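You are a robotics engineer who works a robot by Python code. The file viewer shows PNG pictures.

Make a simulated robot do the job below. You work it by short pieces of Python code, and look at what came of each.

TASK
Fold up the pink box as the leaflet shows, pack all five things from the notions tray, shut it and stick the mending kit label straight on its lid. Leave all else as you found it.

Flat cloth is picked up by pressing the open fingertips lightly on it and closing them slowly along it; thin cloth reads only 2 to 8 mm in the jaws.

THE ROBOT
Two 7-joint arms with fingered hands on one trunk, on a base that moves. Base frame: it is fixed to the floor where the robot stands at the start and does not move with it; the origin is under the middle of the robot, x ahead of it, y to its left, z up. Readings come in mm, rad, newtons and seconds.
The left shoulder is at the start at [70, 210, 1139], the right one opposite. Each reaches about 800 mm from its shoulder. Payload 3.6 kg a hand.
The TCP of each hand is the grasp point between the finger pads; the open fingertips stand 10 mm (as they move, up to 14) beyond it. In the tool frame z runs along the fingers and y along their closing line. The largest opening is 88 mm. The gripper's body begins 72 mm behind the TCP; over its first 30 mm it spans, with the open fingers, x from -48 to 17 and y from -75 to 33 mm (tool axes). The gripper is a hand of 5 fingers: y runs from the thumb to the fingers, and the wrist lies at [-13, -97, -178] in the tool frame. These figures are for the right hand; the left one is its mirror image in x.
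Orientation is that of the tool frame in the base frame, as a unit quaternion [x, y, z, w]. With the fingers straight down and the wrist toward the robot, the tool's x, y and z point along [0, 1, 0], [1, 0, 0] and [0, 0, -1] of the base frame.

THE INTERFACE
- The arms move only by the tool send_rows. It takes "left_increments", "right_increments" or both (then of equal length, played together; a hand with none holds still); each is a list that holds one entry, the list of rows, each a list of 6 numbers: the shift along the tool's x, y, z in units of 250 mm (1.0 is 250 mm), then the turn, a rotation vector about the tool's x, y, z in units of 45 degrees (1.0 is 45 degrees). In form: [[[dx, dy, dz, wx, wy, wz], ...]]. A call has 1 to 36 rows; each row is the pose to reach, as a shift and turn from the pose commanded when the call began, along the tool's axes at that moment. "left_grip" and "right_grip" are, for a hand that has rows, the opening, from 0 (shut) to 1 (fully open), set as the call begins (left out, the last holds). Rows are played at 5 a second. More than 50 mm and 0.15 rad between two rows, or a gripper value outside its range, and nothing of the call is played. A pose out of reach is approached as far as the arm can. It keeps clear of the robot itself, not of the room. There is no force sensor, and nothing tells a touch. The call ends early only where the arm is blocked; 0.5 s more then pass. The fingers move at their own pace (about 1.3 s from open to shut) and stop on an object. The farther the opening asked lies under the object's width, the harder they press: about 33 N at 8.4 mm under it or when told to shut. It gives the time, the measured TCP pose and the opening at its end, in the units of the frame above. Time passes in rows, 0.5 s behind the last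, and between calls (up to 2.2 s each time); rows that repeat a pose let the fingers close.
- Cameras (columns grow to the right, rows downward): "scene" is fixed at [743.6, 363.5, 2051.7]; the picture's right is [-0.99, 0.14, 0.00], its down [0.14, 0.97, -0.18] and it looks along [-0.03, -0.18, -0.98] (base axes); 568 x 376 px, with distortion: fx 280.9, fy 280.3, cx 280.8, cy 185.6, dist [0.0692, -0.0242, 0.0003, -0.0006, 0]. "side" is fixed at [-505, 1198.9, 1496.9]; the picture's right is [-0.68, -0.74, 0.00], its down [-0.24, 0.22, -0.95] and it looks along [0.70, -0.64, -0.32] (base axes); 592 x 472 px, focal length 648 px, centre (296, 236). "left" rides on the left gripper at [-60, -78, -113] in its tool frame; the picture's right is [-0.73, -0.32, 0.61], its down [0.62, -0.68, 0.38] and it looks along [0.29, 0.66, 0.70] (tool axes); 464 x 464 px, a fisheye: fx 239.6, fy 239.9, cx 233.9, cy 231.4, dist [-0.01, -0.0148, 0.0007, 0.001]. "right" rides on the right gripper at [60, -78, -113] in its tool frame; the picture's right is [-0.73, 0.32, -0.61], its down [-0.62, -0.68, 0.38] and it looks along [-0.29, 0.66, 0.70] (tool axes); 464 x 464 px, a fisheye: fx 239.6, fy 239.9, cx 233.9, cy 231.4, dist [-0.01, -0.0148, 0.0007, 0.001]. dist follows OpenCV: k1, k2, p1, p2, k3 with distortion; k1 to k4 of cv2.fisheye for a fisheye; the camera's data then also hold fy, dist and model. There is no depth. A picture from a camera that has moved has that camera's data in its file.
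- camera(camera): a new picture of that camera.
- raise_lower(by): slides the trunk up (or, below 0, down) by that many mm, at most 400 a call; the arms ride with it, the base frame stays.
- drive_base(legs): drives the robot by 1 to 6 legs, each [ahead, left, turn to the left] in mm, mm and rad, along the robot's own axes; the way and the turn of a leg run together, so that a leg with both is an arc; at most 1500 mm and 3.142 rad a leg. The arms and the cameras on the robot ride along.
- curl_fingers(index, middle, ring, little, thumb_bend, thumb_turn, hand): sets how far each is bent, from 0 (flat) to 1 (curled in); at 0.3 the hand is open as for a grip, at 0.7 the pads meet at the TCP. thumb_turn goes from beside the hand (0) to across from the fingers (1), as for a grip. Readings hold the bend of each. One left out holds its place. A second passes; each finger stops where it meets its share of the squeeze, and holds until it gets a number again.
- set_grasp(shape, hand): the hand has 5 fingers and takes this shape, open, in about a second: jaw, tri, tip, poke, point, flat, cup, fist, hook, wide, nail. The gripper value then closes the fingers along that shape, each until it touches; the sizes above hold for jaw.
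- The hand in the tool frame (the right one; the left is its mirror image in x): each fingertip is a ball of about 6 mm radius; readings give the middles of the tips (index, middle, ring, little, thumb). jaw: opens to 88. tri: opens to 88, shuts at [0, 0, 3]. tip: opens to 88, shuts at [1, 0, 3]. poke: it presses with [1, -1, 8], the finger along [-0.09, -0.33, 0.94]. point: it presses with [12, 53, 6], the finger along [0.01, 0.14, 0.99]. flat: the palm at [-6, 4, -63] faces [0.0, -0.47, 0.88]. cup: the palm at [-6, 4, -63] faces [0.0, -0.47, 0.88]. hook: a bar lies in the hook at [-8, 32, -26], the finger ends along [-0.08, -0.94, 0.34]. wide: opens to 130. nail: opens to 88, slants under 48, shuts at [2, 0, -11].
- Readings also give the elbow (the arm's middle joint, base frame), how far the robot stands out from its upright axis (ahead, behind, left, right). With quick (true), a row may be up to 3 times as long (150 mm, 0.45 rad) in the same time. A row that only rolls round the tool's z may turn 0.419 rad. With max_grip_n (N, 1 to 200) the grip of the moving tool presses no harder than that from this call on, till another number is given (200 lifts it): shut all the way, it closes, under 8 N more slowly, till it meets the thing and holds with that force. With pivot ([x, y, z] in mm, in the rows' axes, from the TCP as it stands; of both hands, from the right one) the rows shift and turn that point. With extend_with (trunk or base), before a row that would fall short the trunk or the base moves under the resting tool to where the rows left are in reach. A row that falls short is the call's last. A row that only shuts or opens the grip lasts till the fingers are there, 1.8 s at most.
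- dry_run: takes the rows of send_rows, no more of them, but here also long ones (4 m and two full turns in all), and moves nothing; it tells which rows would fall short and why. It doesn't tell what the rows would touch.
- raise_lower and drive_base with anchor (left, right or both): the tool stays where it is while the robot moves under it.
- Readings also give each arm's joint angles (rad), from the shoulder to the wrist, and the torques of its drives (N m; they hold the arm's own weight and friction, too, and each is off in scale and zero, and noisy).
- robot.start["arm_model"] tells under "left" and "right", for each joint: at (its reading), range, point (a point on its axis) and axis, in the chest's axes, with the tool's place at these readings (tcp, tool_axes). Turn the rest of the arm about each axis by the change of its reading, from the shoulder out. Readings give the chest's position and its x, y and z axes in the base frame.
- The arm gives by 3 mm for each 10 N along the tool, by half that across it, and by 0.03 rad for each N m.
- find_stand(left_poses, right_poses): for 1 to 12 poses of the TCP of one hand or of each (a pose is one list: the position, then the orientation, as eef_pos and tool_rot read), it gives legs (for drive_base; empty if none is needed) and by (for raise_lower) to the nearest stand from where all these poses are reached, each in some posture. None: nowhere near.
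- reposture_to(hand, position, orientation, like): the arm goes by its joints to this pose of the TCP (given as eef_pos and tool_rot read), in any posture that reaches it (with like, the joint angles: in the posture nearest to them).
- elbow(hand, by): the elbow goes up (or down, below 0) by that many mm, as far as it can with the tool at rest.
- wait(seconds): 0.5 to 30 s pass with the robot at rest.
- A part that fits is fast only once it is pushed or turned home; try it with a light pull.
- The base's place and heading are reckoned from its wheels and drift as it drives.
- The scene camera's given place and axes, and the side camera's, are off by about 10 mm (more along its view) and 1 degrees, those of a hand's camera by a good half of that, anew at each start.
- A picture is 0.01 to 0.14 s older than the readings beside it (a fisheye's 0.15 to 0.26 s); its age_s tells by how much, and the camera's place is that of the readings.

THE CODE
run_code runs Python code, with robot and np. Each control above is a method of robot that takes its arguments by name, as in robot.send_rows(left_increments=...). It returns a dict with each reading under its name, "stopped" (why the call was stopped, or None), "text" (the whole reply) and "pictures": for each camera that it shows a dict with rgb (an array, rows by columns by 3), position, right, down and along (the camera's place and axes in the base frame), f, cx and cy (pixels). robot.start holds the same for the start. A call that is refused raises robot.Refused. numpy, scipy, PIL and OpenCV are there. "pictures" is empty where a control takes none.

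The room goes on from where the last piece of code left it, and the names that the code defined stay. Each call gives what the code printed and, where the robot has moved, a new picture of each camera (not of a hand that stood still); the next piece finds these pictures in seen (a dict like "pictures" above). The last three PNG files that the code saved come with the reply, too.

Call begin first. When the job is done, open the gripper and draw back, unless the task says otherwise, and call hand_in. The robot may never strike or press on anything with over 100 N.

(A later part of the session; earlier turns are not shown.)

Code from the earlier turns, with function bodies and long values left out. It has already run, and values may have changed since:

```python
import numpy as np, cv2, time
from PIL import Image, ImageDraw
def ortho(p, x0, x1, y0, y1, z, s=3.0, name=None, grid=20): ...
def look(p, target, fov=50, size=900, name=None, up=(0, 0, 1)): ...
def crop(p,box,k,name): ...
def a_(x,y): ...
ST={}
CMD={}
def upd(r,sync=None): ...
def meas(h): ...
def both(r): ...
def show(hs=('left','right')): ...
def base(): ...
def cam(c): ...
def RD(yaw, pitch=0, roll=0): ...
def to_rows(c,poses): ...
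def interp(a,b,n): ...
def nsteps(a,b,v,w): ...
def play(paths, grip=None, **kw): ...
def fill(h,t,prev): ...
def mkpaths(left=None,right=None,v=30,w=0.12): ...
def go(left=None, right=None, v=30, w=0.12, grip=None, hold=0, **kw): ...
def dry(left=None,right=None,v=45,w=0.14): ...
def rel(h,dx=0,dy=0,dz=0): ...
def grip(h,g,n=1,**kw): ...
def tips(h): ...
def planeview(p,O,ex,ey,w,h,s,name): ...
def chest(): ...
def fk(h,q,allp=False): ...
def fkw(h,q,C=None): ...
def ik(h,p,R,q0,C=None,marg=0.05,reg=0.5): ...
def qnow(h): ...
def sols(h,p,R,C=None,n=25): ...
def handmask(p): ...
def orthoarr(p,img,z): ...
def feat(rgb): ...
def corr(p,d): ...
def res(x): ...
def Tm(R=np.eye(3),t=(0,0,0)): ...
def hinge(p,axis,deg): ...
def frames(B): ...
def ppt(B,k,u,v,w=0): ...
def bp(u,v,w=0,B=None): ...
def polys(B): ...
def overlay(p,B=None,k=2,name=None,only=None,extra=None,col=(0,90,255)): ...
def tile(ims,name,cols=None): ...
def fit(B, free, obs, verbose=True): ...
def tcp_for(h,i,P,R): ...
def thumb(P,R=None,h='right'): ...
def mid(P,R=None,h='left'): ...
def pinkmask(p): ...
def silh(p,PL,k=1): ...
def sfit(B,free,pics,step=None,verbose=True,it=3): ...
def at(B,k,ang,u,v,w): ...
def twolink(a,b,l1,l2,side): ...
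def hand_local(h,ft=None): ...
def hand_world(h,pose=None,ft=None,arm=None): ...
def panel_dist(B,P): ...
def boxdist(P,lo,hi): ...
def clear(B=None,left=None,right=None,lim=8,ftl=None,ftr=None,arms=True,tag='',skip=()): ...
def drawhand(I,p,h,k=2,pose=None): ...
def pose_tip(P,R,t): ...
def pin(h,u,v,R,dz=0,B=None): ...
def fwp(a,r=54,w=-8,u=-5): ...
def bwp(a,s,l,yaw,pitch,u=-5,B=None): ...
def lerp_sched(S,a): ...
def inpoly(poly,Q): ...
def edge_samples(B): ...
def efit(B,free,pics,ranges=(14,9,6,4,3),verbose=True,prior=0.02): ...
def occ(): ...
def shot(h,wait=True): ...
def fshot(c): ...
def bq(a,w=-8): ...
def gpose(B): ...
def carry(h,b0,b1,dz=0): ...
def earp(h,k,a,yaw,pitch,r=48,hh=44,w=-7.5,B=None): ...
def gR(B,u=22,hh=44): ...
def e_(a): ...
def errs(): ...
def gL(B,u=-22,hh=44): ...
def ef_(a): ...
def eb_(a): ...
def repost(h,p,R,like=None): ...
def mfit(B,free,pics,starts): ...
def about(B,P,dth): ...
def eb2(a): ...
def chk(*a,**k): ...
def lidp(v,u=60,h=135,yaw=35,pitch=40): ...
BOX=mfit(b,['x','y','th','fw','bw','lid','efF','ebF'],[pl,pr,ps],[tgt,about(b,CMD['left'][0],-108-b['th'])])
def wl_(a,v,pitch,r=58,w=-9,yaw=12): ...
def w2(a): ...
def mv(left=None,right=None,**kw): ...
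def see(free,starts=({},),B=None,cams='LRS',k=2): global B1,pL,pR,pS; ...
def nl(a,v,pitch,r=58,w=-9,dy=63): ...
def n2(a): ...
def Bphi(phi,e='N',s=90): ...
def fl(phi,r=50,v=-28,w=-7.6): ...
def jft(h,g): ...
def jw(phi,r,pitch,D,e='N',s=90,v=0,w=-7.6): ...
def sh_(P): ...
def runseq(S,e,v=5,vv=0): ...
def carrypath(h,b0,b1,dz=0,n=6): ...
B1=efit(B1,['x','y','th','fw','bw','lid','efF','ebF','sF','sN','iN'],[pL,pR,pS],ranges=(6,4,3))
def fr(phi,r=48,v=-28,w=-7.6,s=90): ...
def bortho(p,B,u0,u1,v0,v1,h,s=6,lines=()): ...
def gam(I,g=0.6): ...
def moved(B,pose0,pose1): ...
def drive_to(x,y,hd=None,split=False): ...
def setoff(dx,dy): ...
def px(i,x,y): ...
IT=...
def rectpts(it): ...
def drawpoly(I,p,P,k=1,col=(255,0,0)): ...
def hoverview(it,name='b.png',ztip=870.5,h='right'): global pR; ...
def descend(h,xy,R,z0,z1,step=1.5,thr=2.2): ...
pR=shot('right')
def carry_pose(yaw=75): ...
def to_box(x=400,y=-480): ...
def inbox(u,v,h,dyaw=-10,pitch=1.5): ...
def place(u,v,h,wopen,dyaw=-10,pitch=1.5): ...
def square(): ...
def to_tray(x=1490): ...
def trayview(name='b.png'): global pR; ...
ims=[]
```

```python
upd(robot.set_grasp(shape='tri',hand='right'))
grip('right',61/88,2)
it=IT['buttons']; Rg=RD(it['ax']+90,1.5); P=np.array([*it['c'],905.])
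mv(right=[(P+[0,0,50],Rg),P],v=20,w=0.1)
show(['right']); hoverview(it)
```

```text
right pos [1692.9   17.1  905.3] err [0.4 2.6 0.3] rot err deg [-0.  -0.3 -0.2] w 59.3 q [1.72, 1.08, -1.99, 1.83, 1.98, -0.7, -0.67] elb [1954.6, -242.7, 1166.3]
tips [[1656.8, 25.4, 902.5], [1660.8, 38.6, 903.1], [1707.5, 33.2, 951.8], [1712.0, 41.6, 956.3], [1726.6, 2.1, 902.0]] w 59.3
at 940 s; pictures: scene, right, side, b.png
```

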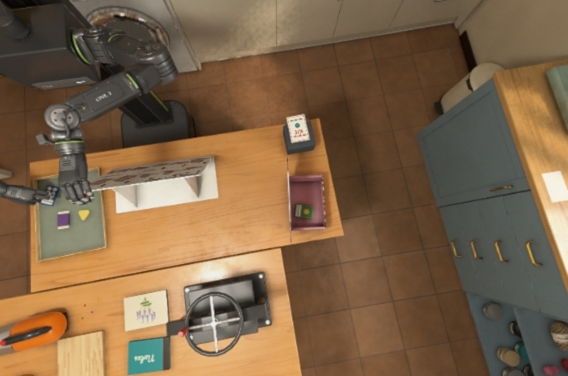

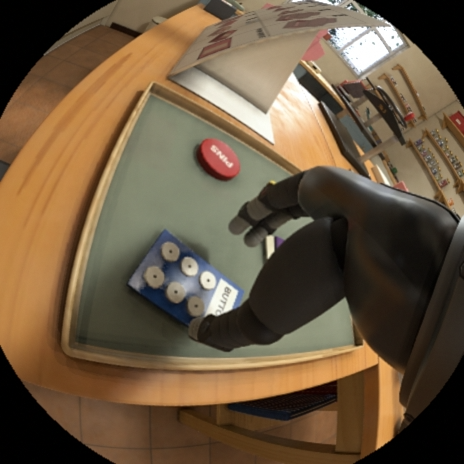

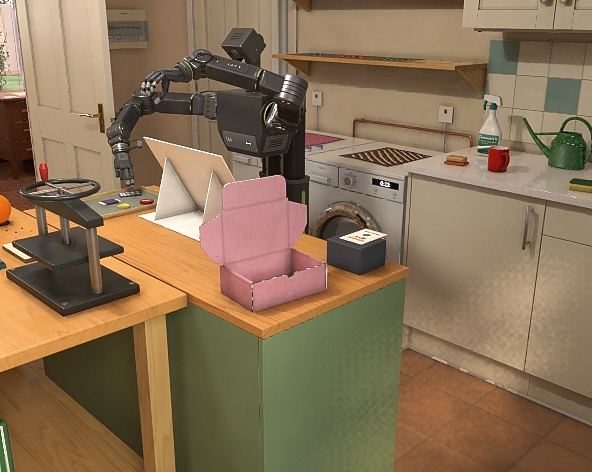

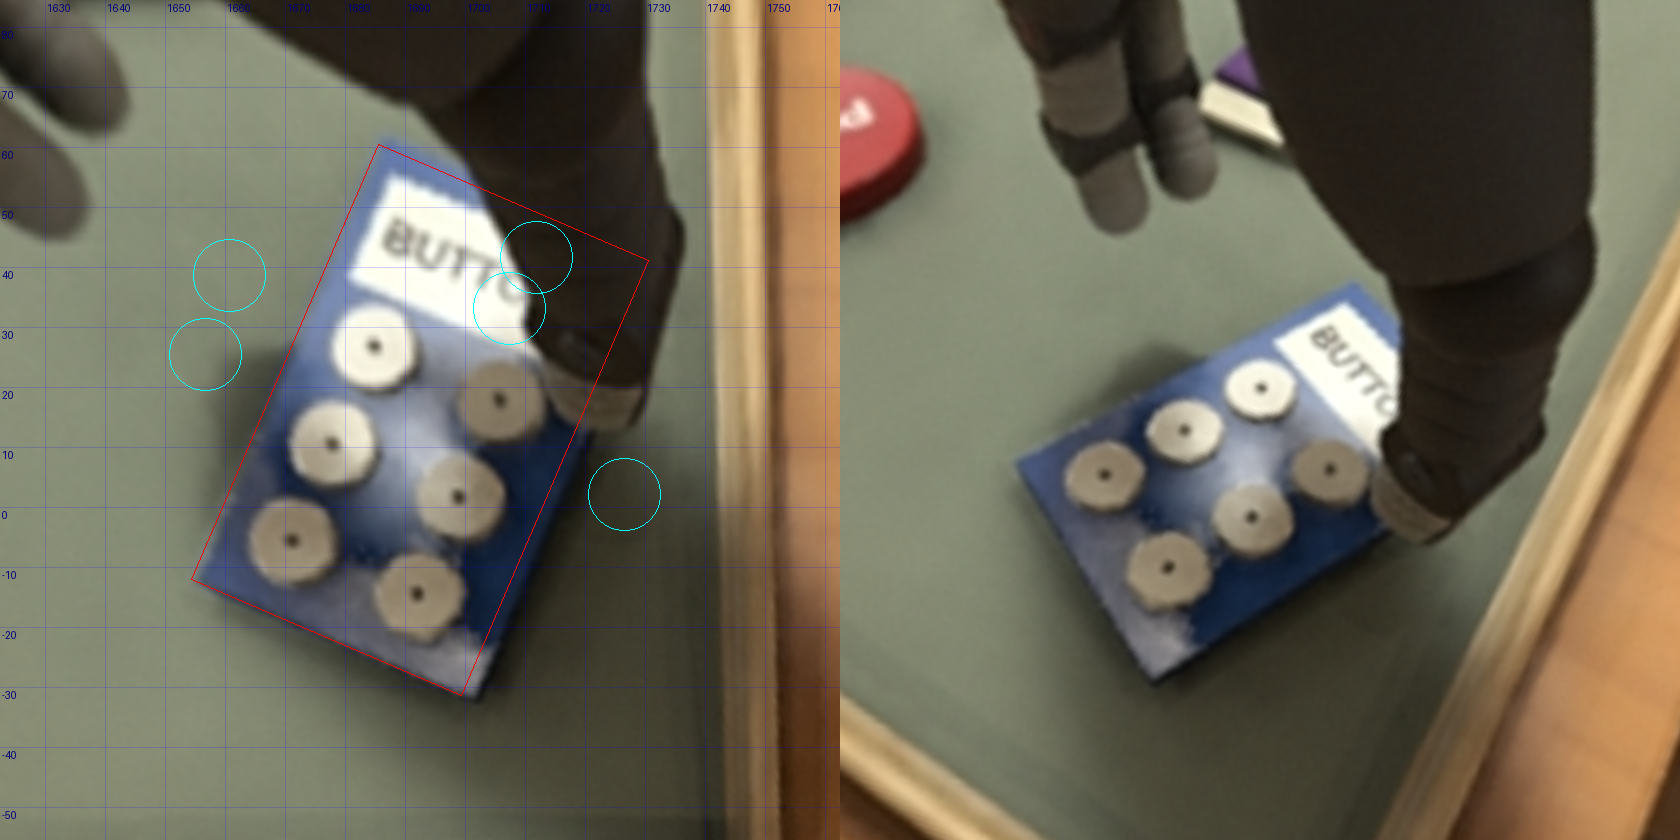

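```python
descend('right',(1693.3,12.8),Rg,878,871,step=1.2,thr=1.6)
print(tips('right').round(1).tolist())
grip('right',0,6,max_grip_n=6)
print(ST['right_grip_width'],tips('right').round(1).tolist())
mv(right=[rel('right',dz=22)],v=3)
print(ST['right_grip_width'],ST['right_fingertips'])
pR=shot('right'); look(pR,meas('right')[0],50,800,'b.png'); show(['right'])
```

```text
e0 0.8 [(876.8, -0.1, 873.9), (875.6, -0.2, 872.6), (874.4, -0.1, 871.5), (873.2, 1.0, 871.4), (872.0, 2.3, 870.8), (871, 3.6, 871.1)]
[[1656.5, 22.2, 872.2], [1660.5, 35.4, 872.7], [1707.0, 30.1, 921.6], [1711.5, 38.5, 926.1], [1726.6, -0.7, 871.1]]
45.0 [[1668.4, 16.6, 870.5], [1674.2, 29.8, 870.2], [1707.5, 30.0, 924.4], [1711.5, 38.2, 930.6], [1725.5, -1.0, 871.5]]
44.6 [[7.6, 24.1, 2.6], [-7.2, 23.8, 3.0], [-20.5, -5.5, -54.6], [-30.8, -4.7, -59.2], [-0.1, -35.3, 3.3]]
right pos [1692.7   14.   892.3] err [-0.6  1.2 -0.7] rot err deg [ 0.  -0.3 -0.1] w 44.6 q [1.67, 1.08, -1.97, 1.83, 1.95, -0.68, -0.67] elb [1955.7, -239.1, 1158.1]
at 949 s; pictures: scene, right, side, b.png
```

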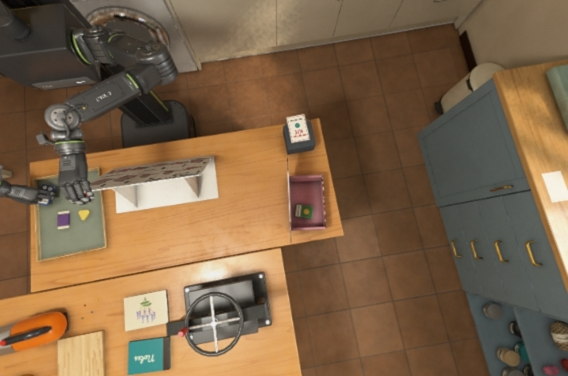

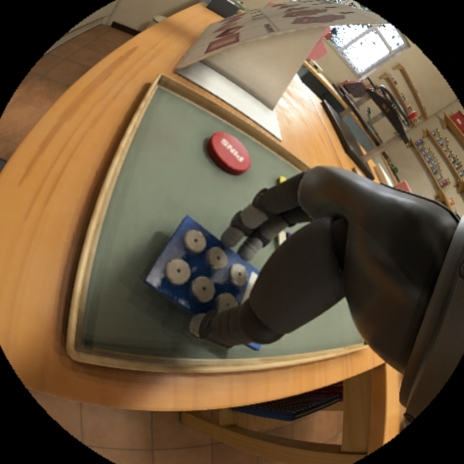

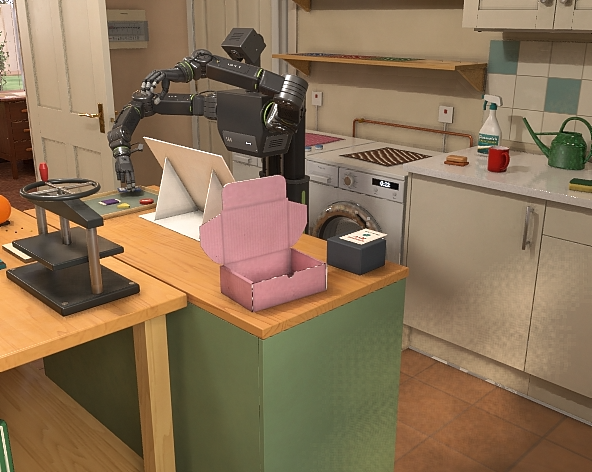

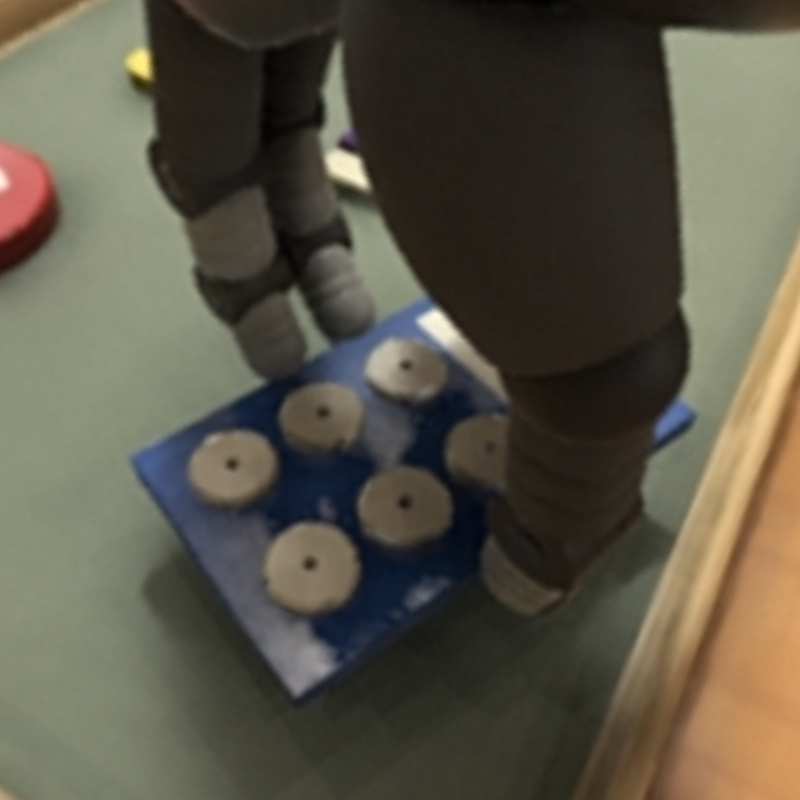

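```python
p0=shot('right',False); f0=np.array(ST['right_fingertips'])
c0=rel('right',dx=-25,dz=8)
go(right=[c0],v=10)
go(right=[c0+[0,0,25],c0,c0+[0,25,0],c0,c0+[-25,0,0],c0],v=25)
upd(robot.wait(seconds=25))
print(ST['right_grip_width'],(np.array(ST['right_fingertips'])-f0).round(1).tolist())
pR=shot('right',False)
tile([crop(p0,(130,190,290,360),5,'c.png'),crop(pR,(130,190,290,360),5,'c.png')],'b.png')
```

```text
43.3 [[-0.3, -1.3, 0.7], [-1.2, 0.3, 0.2], [-0.5, 1.2, 0.0], [0.0, 0.0, 0.0], [-0.8, 0.4, -1.4]]
at 977 s; pictures: scene, right, side, c.png, b.png
```

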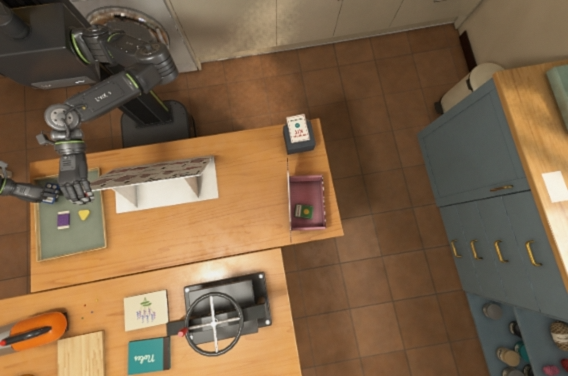

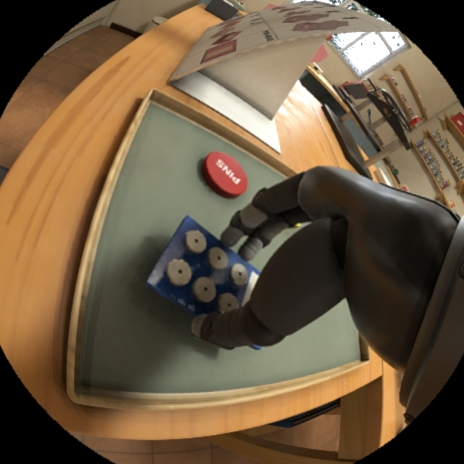

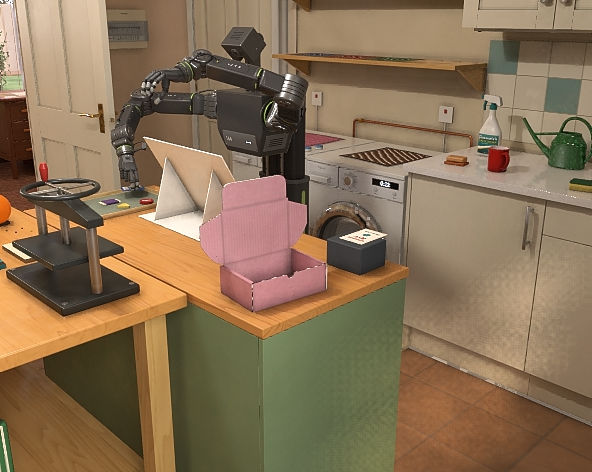

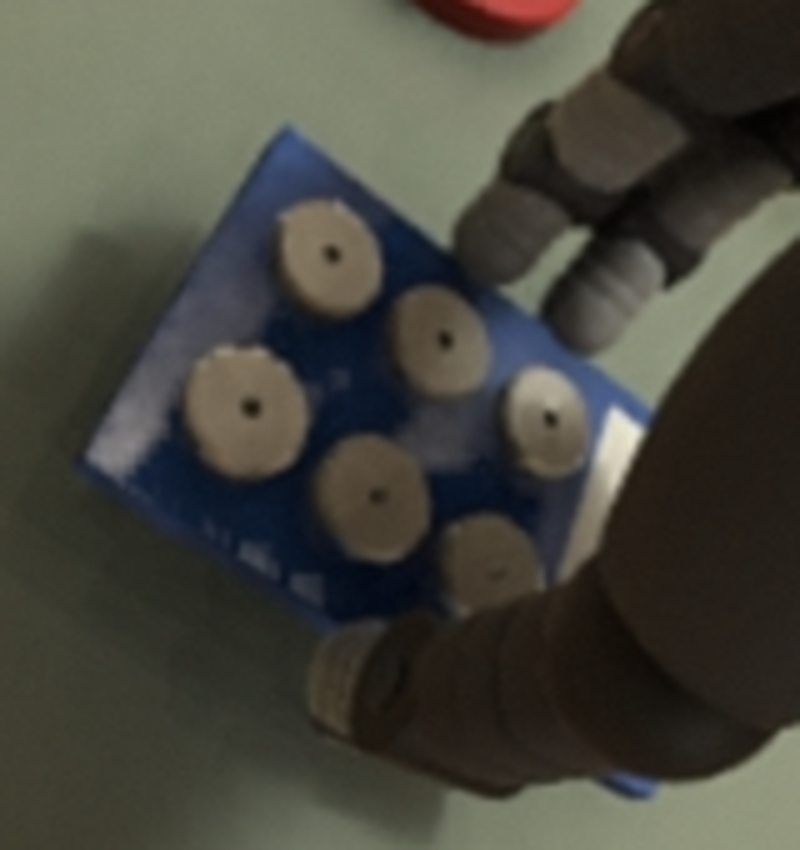

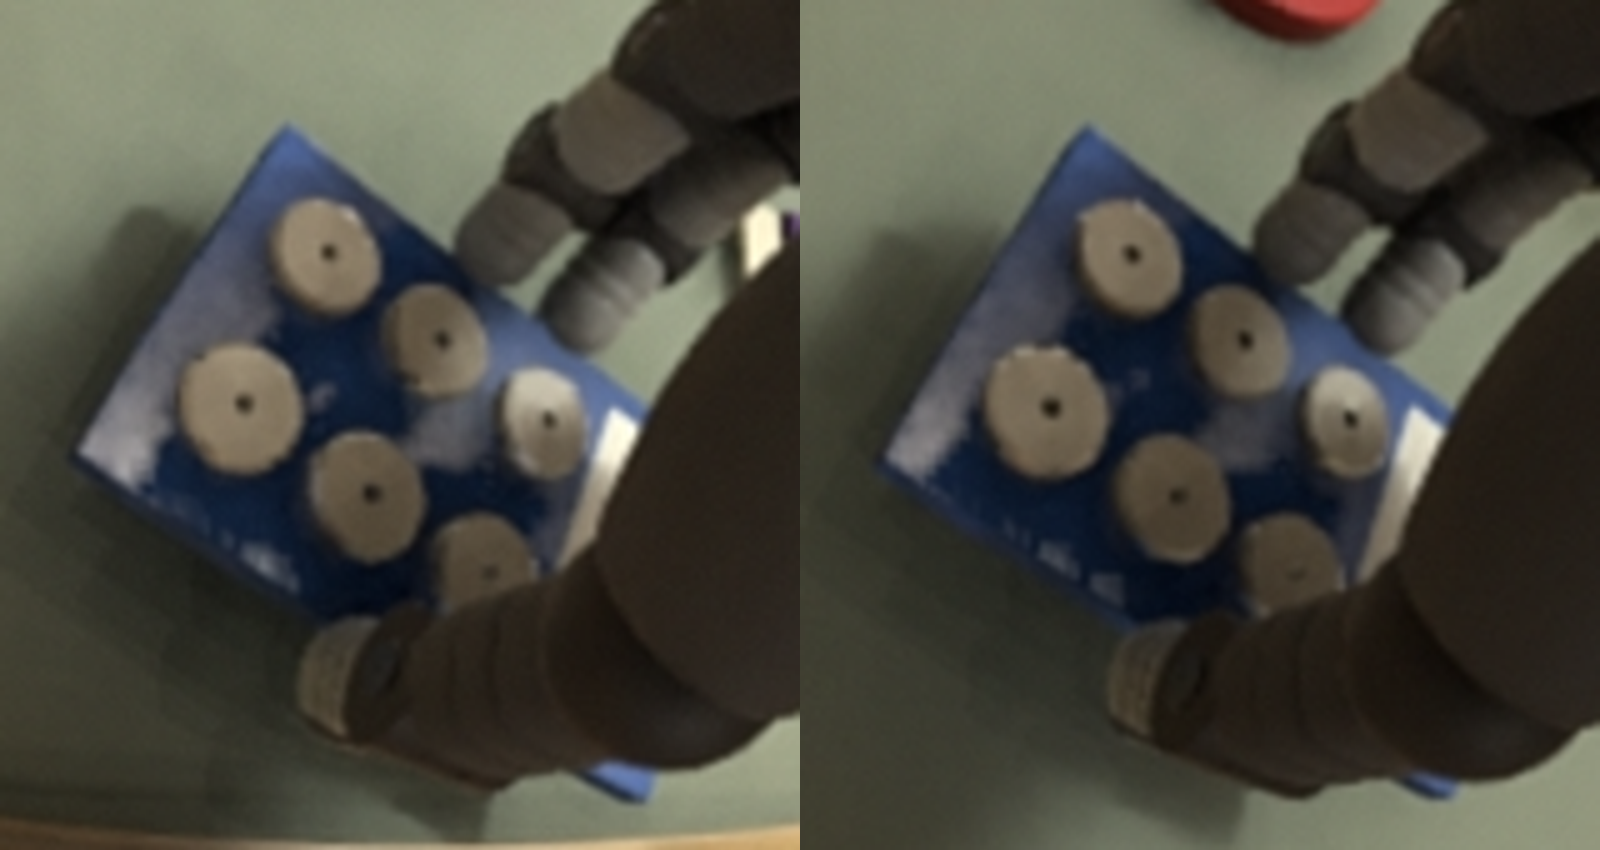

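```python
def tipgap():
    f=np.array(ST['right_fingertips']); return round(float((f[0,1]+f[1,1])/2-f[4,1]),1)
def to_box():
    if not mv(right=[rel('right',dz=max(0,950-CMD['right'][0][2])),carry_pose()],v=16,w=0.1): return False
    both(robot.raise_lower(by=225)); print('gap',tipgap())
    if meas('right')[0][2]<1200: return False
    drive_to(560,-495); print('gap',tipgap())
    X,Y,H=ST['robot x, y, heading']
    if not mv(right=[(np.array([X+380,Y+545,CMD['right'][0][2]]),RD(72,0))],v=20): return False
    drive_to(195,-490); drive_to(195,-340); print('gap',tipgap())
    p=meas('right')[0]; q=sh_(p)[0]; print('hand in box frame',q.round(0))
    if q[1]>-5: 
        if not mv(right=[bp(40,-35,q[2])],v=15): return False
    both(robot.raise_lower(by=-225))
    ok=mv(right=[inbox(40,-25,150)],v=14,w=0.08); print('gap',tipgap())
    see(['x','y','th'],[{},dict(x=BOX['x']+10),dict(y=BOX['y']+10),dict(x=BOX['x']-10),dict(y=BOX['y']-10)],cams='R')
    BOX.update({k:B1[k] for k in ('x','y','th')}); return ok
print('gap',tipgap()); to_box(); show()
```

```text
gap 58.4
gap 58.6
t 990.1 base [534.2, -497.8, 1.572] chest [536.0, -498.0, 1377.6] out [655.0, 267.0, 489.0, 476.0] trunk [-913.0, 27.0]
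gap 57.0
t 995.3 base [195.8, -497.1, 1.578] chest [196.3, -489.5, 1378.4] out [654.0, 267.0, 489.0, 561.0] trunk [-913.0, 27.0]
t 997.6 base [194.9, -326.2, 1.58] chest [196.9, -328.6, 1378.3] out [653.0, 267.0, 488.0, 562.0] trunk [-913.0, 27.0]
gap 58.5
hand in box frame [ 13. -57. 374.]
gap 59.1
{'x': 641.9, 'y': 239.8, 'th': -97.8} 205.0
left pos [   8.4  288.5 1270.4] err [-1.8 -1.4 -0.8] rot err deg [ 0.1 -0.2 -0.2] w 34.2 q [2.16, 0.84, -1.68, 1.78, 0.98, -1.08, 1.09] elb [-227.9, -72.7, 1275.1]
right pos [ 605.9  186.2 1012.8] err [ 2.  -1.9 -0.2] rot err deg [-0.3  0.3  0. ] w 43.8 q [2.17, 1.39, -2.12, 1.92, 1.16, -1.13, 0.94] elb [703.4, -182.0, 1187.2]
at 1002 s; pictures: scene, right, left, side, a.png
```

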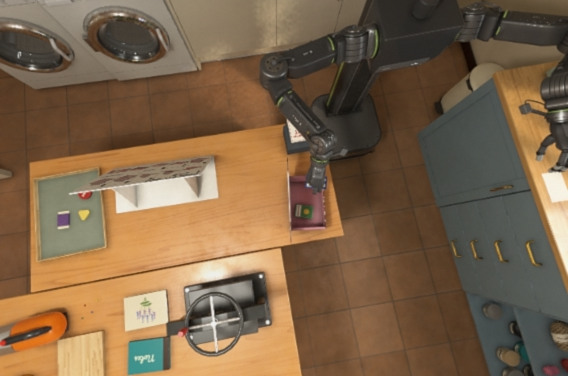

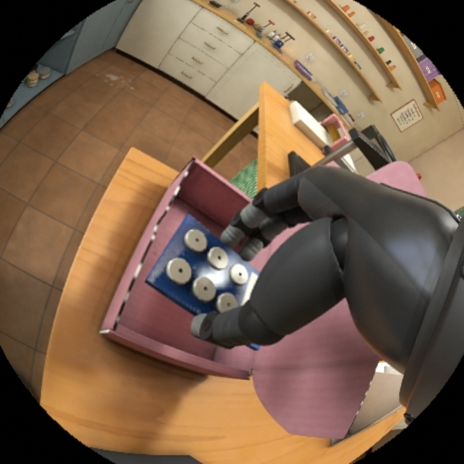

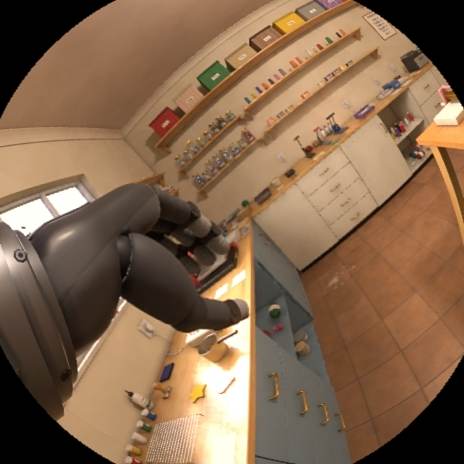

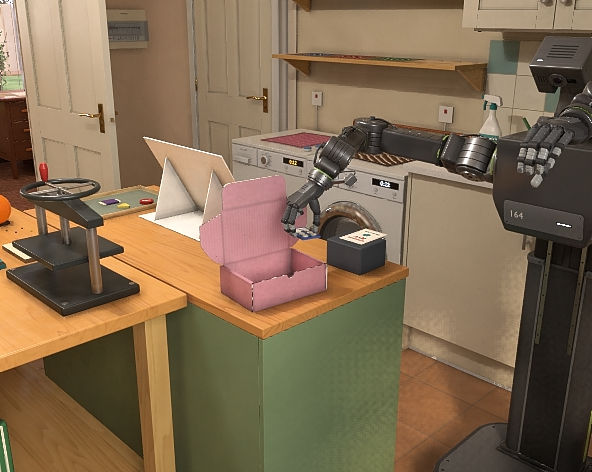

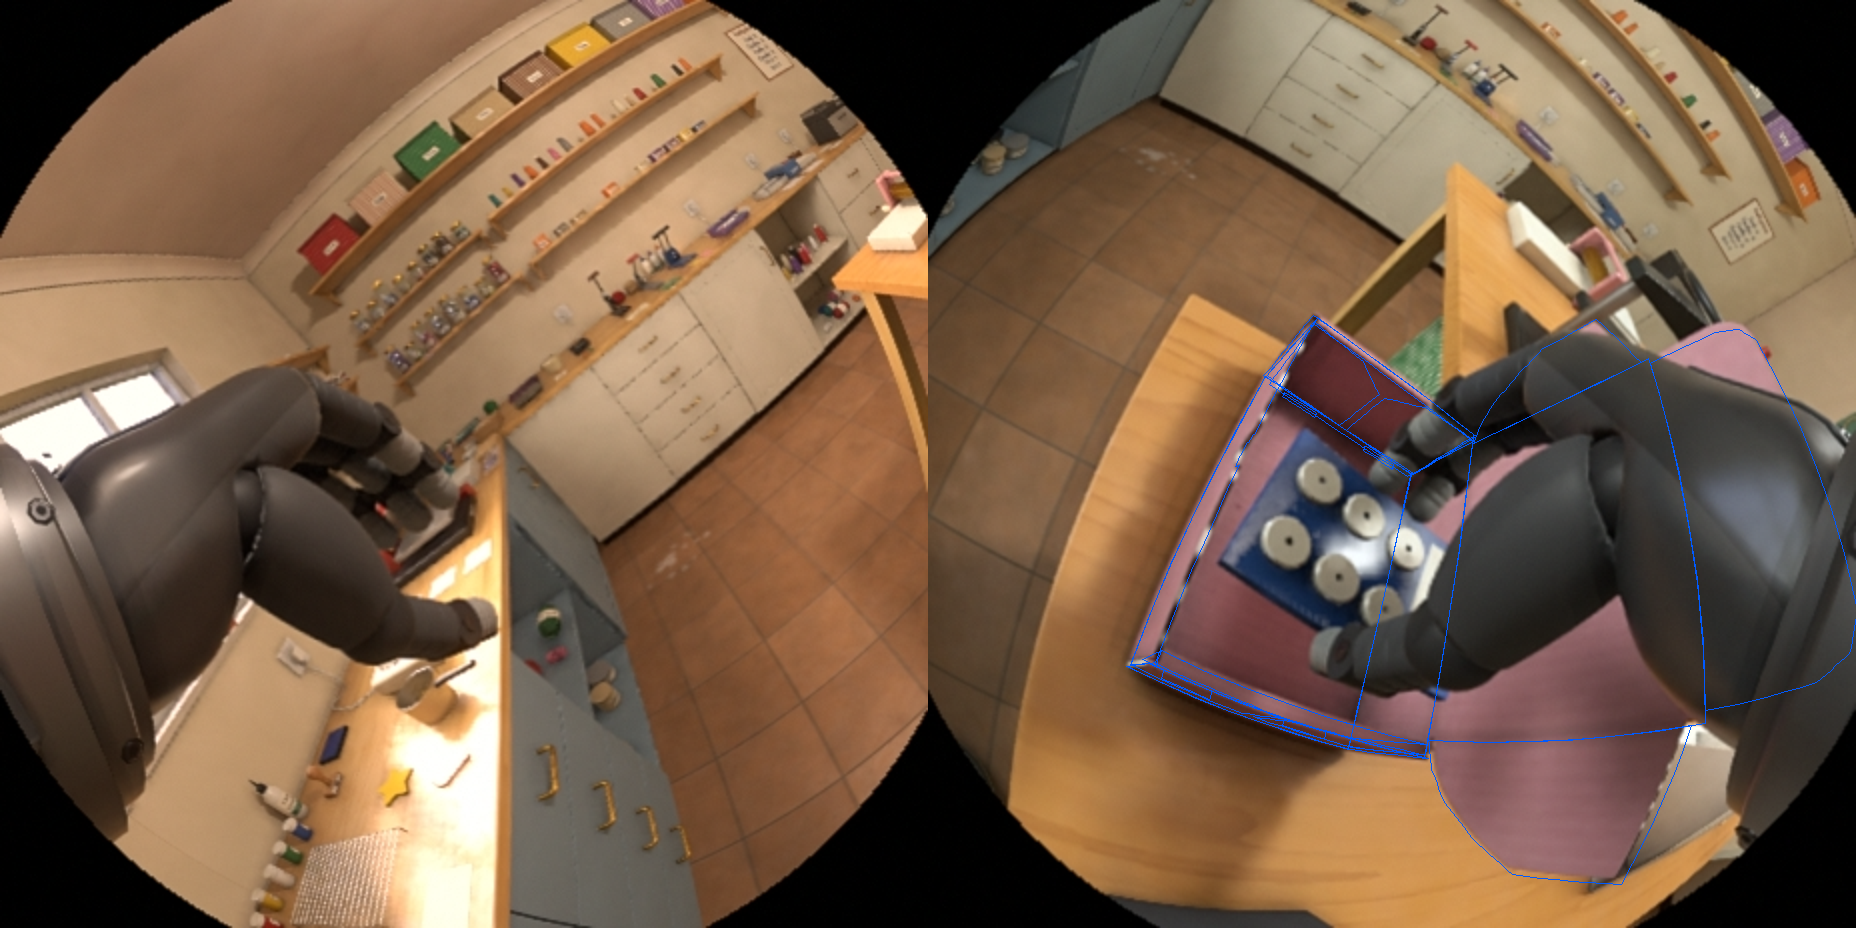

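```python
clear(BOX,right=inbox(32,11,10),lim=15,skip=('table','base'))
if place(32,11,10,58):
    see(['x','y','th'],[{}],cams='R'); BOX.update({k:B1[k] for k in ('x','y','th')})
    gam(bortho(pR,BOX,-110,110,-75,75,4,4),0.75).save('b.png')
IT['buttons']['done']=True; show()
```

```text
hands 549 (cam/cam) R-bw:lt1=14,lt0=14 | R-lid:lt0=10,lt1=14,palm=15
err [-1.3 -0.7  0.5] w 45.1 tips [[7.5, 6.9, 8.6], [9.8, 20.3, 8.1], [42.2, 29.7, 64.9], [44.3, 39.3, 69.5], [67.7, 3.2, 6.2]]
{'x': 644.4, 'y': 238.6, 'th': -97.8} 228.0
left pos [   8.4  288.5 1270.2] err [-1.8 -1.4 -1. ] rot err deg [ 0.1 -0.2 -0.2] w 34.2 q [2.16, 0.84, -1.67, 1.78, 0.98, -1.08, 1.09] elb [-222.3, -74.4, 1276.8]
right pos [ 611.5  203.3 1011.7] err [-0.2 -0.3 -1.3] rot err deg [ 0.1 -0.   0.4] w 58.8 q [2.0, 1.36, -1.95, 1.85, 1.16, -1.12, 0.9] elb [700.9, -173.3, 1177.3]
at 1013 s; pictures: scene, right, side, a.png, b.png
```

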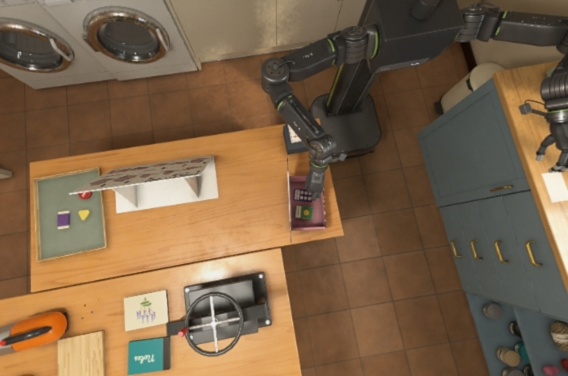

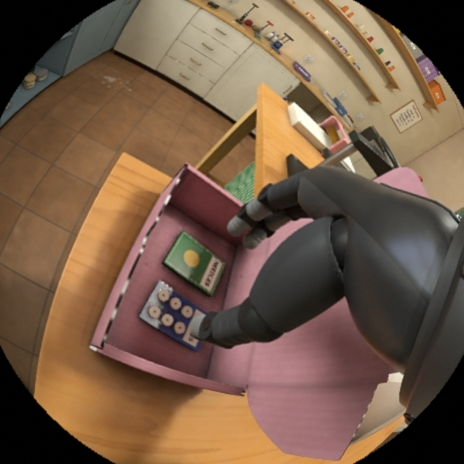

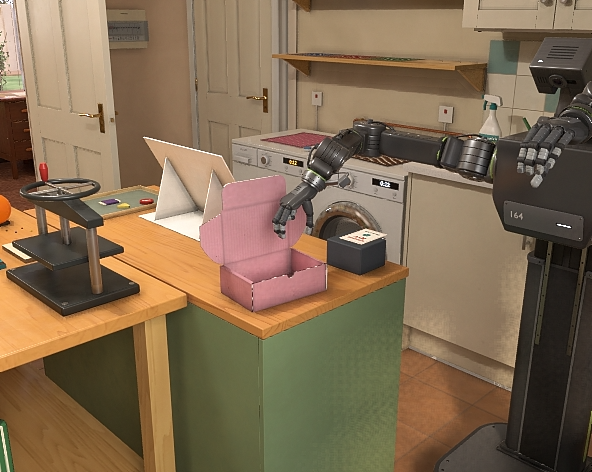

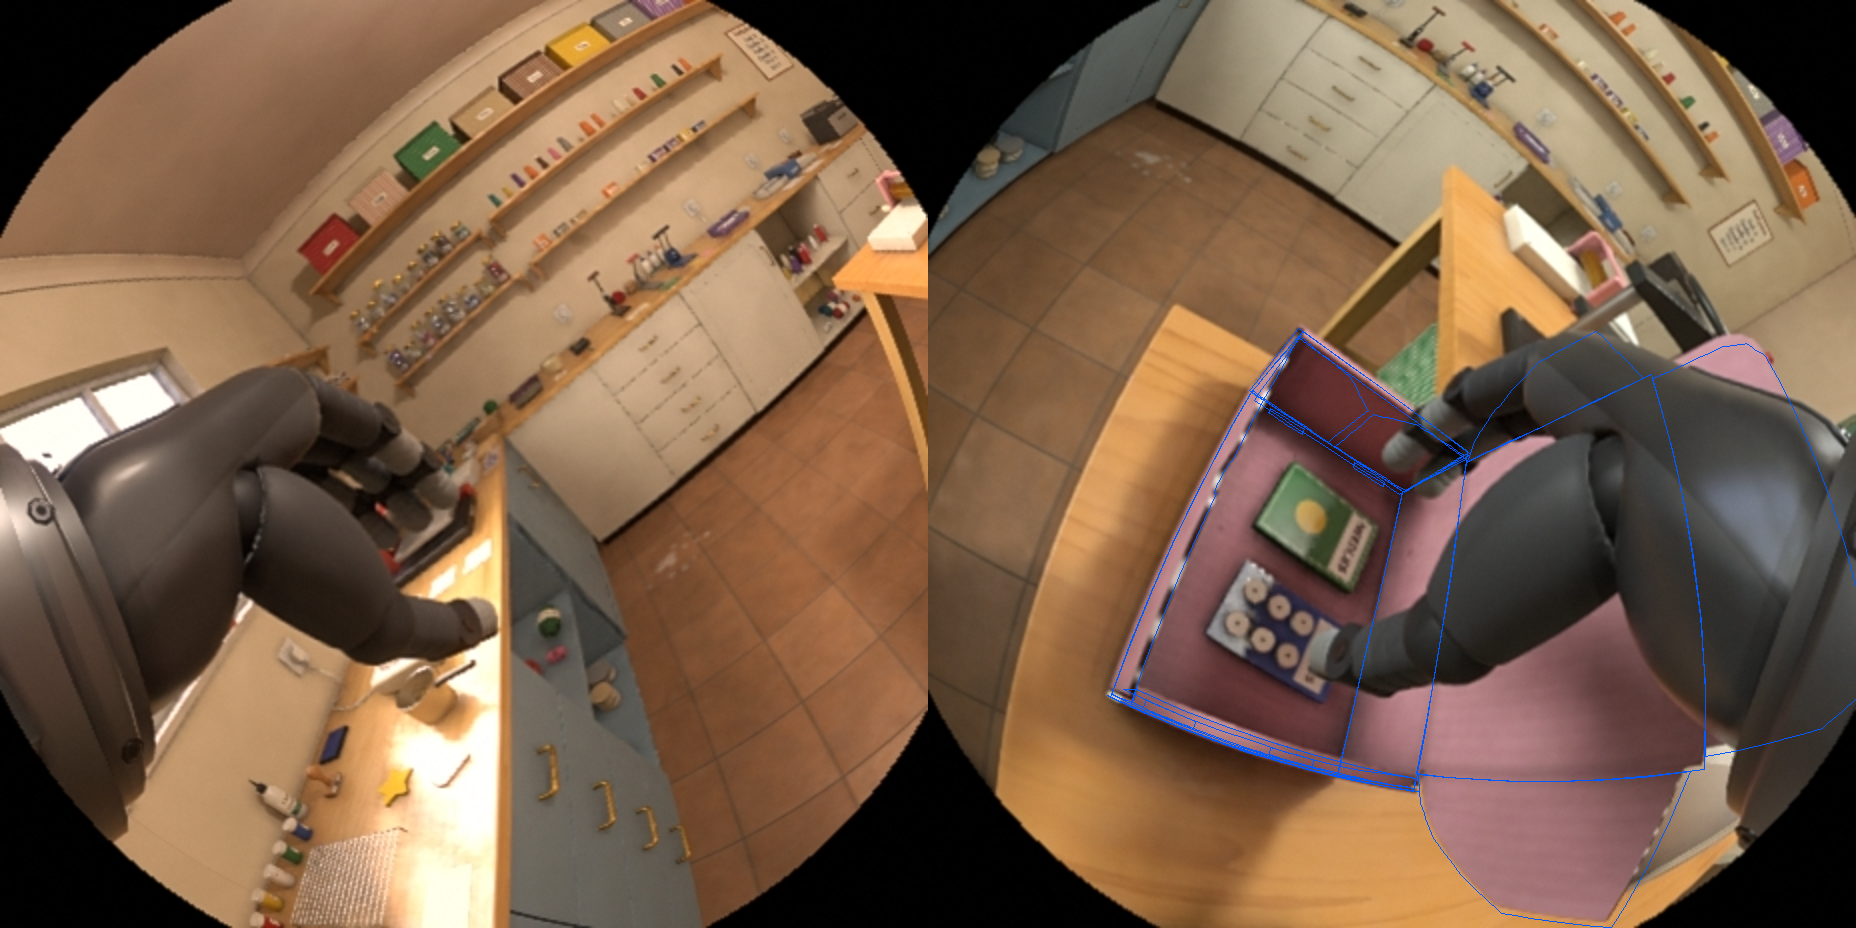

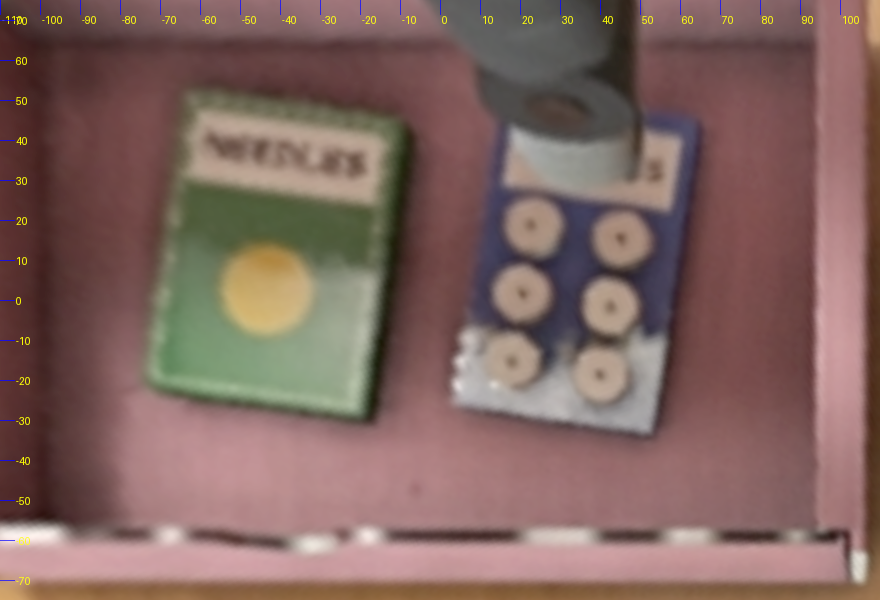

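```python
if to_tray():
    mv(right=[(np.array([1700,70,990.]),RD(100,0))],v=20)
    trayview()
show()
```

```text
t 1021.6 base [199.9, -511.3, 1.576] chest [199.9, -509.2, 1375.0] out [655.0, 267.0, 488.0, 480.0] trunk [-911.0, 29.0]
t 1029.0 base [1510.4, -496.8, 1.58] chest [1510.9, -496.6, 1377.1] out [654.0, 267.0, 488.0, 481.0] trunk [-911.0, 29.0]
left pos [1321.   119.8 1268.6] err [ 0.  -0.1 -0.4] rot err deg [-0.1  0.  -0.1] w 34.2 q [2.17, 0.84, -1.68, 1.78, 0.99, -1.08, 1.09] elb [1090.7, -244.2, 1276.6]
right pos [1697.7   72.2  989.9] err [-2.3  2.2 -0.1] rot err deg [-0.   0.2  0.2] w 58.8 q [1.94, 0.88, -1.99, 1.86, 1.23, -0.94, 0.96] elb [1937.8, -219.4, 1218.0]
at 1035 s; pictures: scene, right, left, side, b.png
```

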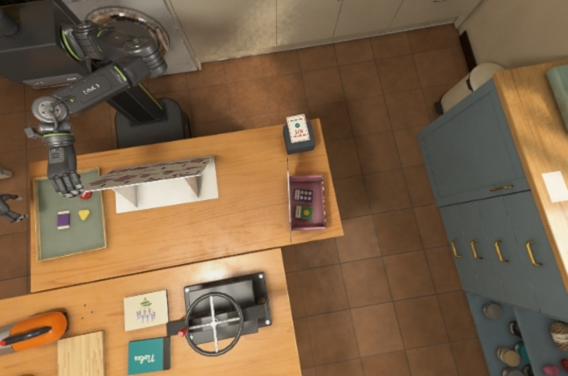

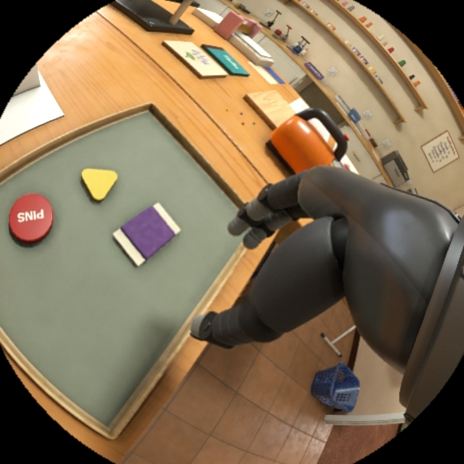

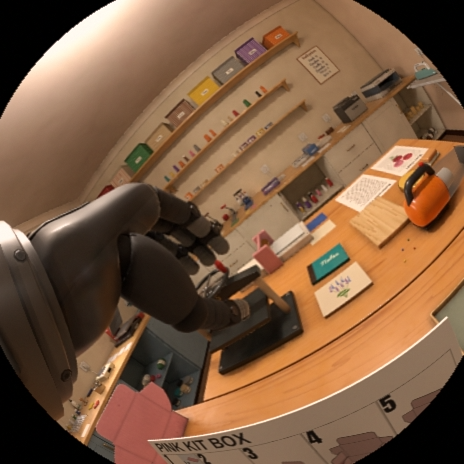

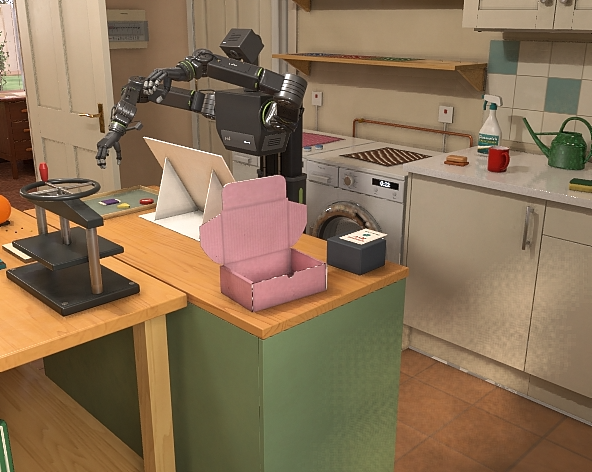

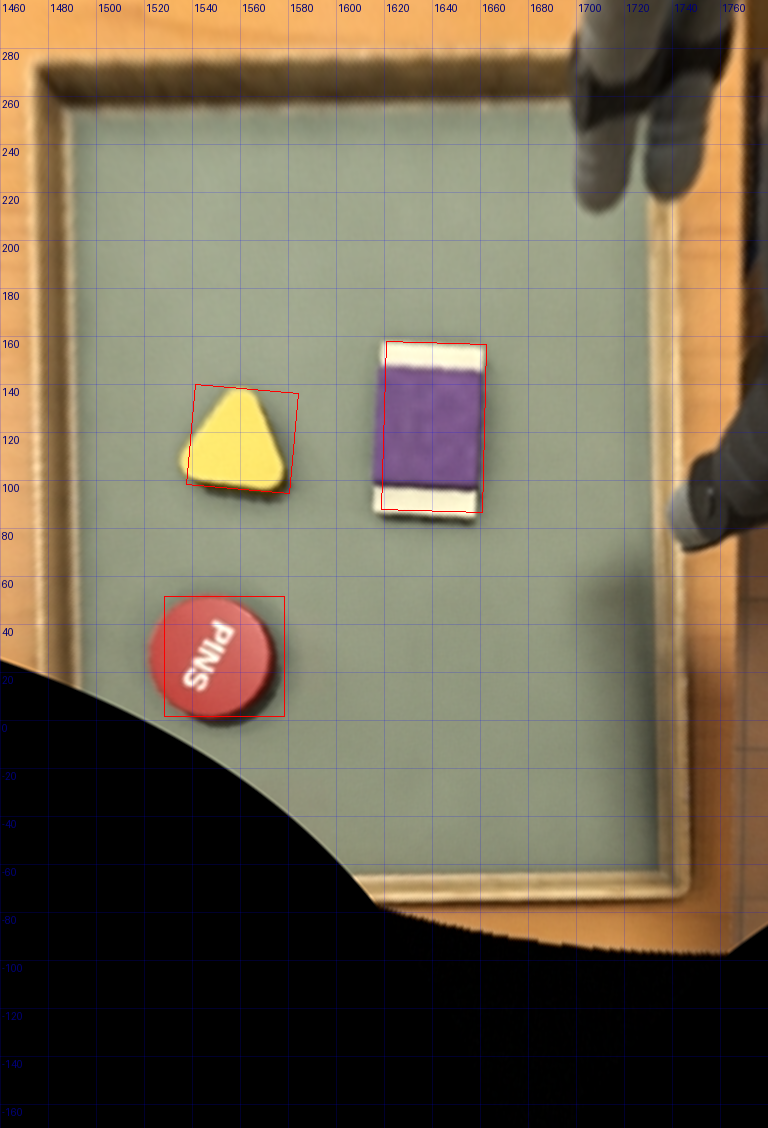

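```python
IT['thread'].update(c=(1638,119.5),ax=87.7)
it=IT['thread']; Rg=RD(it['ax']+90,1.5); P=np.array([*it['c'],905.])
d=dry(right=[(P+[0,0,50],Rg),P,P-[0,0,34]])
if 'every row' in d['text']:
    mv(right=[(P+[0,0,50],Rg),P],v=20,w=0.1)
show(['right']); hoverview(it)
```

```text
every row is in reach
right fingertips at the last pose, as now bent (base frame): [[1601.0, 115.0, 868.0], [1602.0, 130.0, 867.0], [1645.0, 142.0, 917.0], [1646.0, 151.0, 922.0], [1671.0, 119.0, 866.0]]
right pos [1636.5  120.4  901.9] err [-1.5  0.9 -3.1] rot err deg [ 0.1 -0.2  0.1] w 58.8 q [1.44, 0.49, -1.58, 0.93, 2.16, -1.16, -1.26] elb [1838.6, -146.1, 1116.3]
tips [[1600.9, 114.9, 899.9], [1602.1, 130.2, 898.7], [1644.4, 140.6, 950.1], [1646.4, 149.9, 954.5], [1671.9, 119.7, 898.1]] w 58.8
at 1039 s; pictures: scene, right, side, b.png
```

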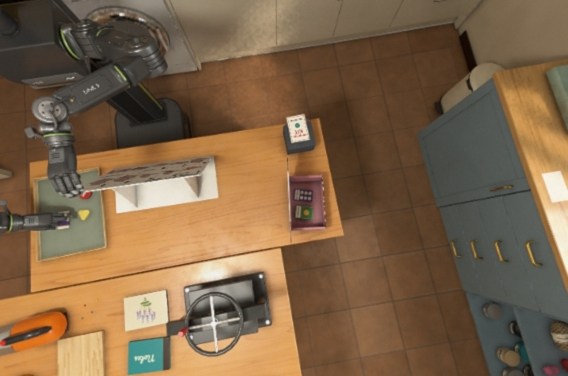

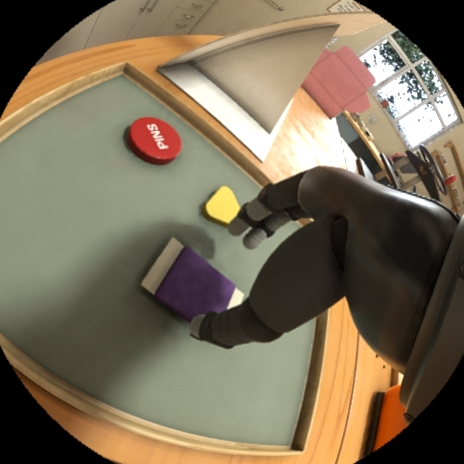

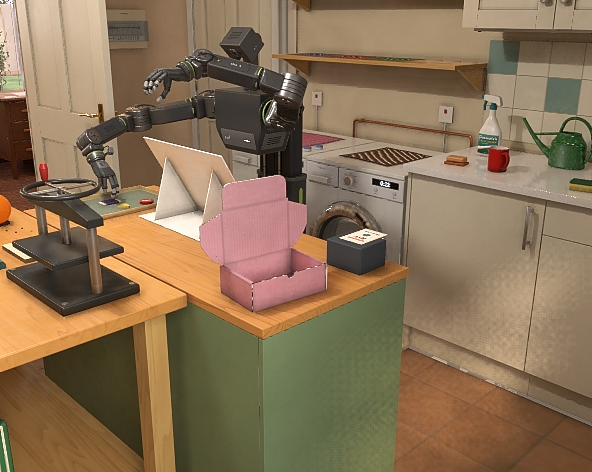

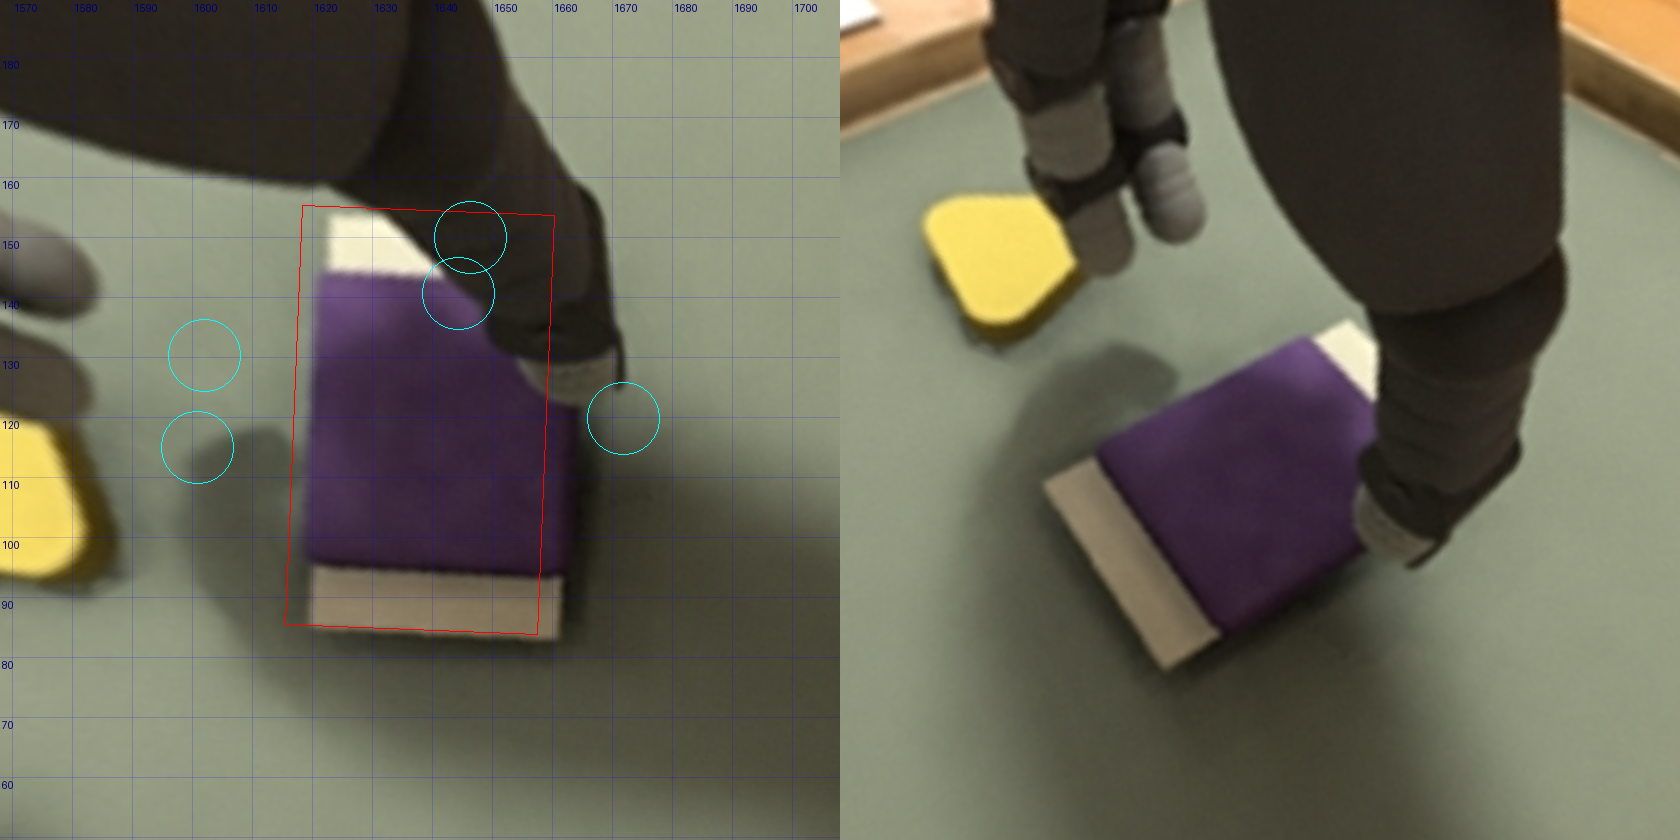

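```python
def pick(xy,Rg,force=8,ztip=870.7):
    mv(right=[(np.array([*xy,884.]),Rg)],v=8,hold=1)
    e=meas('right')[0]-CMD['right'][0]; xy=np.array(xy,float)-0.7*e[:2]; z=884.; out=[]
    for i in range(12):
        t=tips('right')[[0,1,4],2].mean(); e=(meas('right')[0]-CMD['right'][0])[2]; out.append((round(z,1),round(float(t),1),round(float(e),1)))
        if t<ztip+0.7 or e>2.6: break
        z-=float(np.clip((t-ztip)*0.7,0.8,5)); go(right=[np.array([*xy,z])],v=5)
    print(out,meas('right')[0])
    grip('right',0,6,max_grip_n=force); print('gap',tipgap(),tips('right')[[0,1,4]].round(1).tolist())
    mv(right=[rel('right',dz=25)],v=4); print('gap',tipgap())
    global pR
    pR=shot('right'); look(pR,meas('right')[0],50,800,'b.png')
pick((1640.5,118.5),Rg); show(['right'])
```

```text
[(884.0, 878.2, -2.5), (879.0, 874.7, -1.0), (876.2, 871.9, -1.0), (875.3, 871.4, -0.6), (874.5, 871.0, -0.5)] [1639.8  120.4  874. ]
gap 52.5 [[1617.9, 114.7, 870.2], [1617.7, 128.4, 871.4], [1670.3, 119.2, 870.5]]
gap 52.5
right pos [1639.6  119.2  897.8] err [-1.4  1.7 -1.7] rot err deg [ 0.  -0.1  0. ] w 36.8 q [1.42, 0.5, -1.56, 0.94, 2.14, -1.17, -1.26] elb [1841.1, -146.7, 1112.6]
at 1047 s; pictures: scene, right, side, b.png
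```

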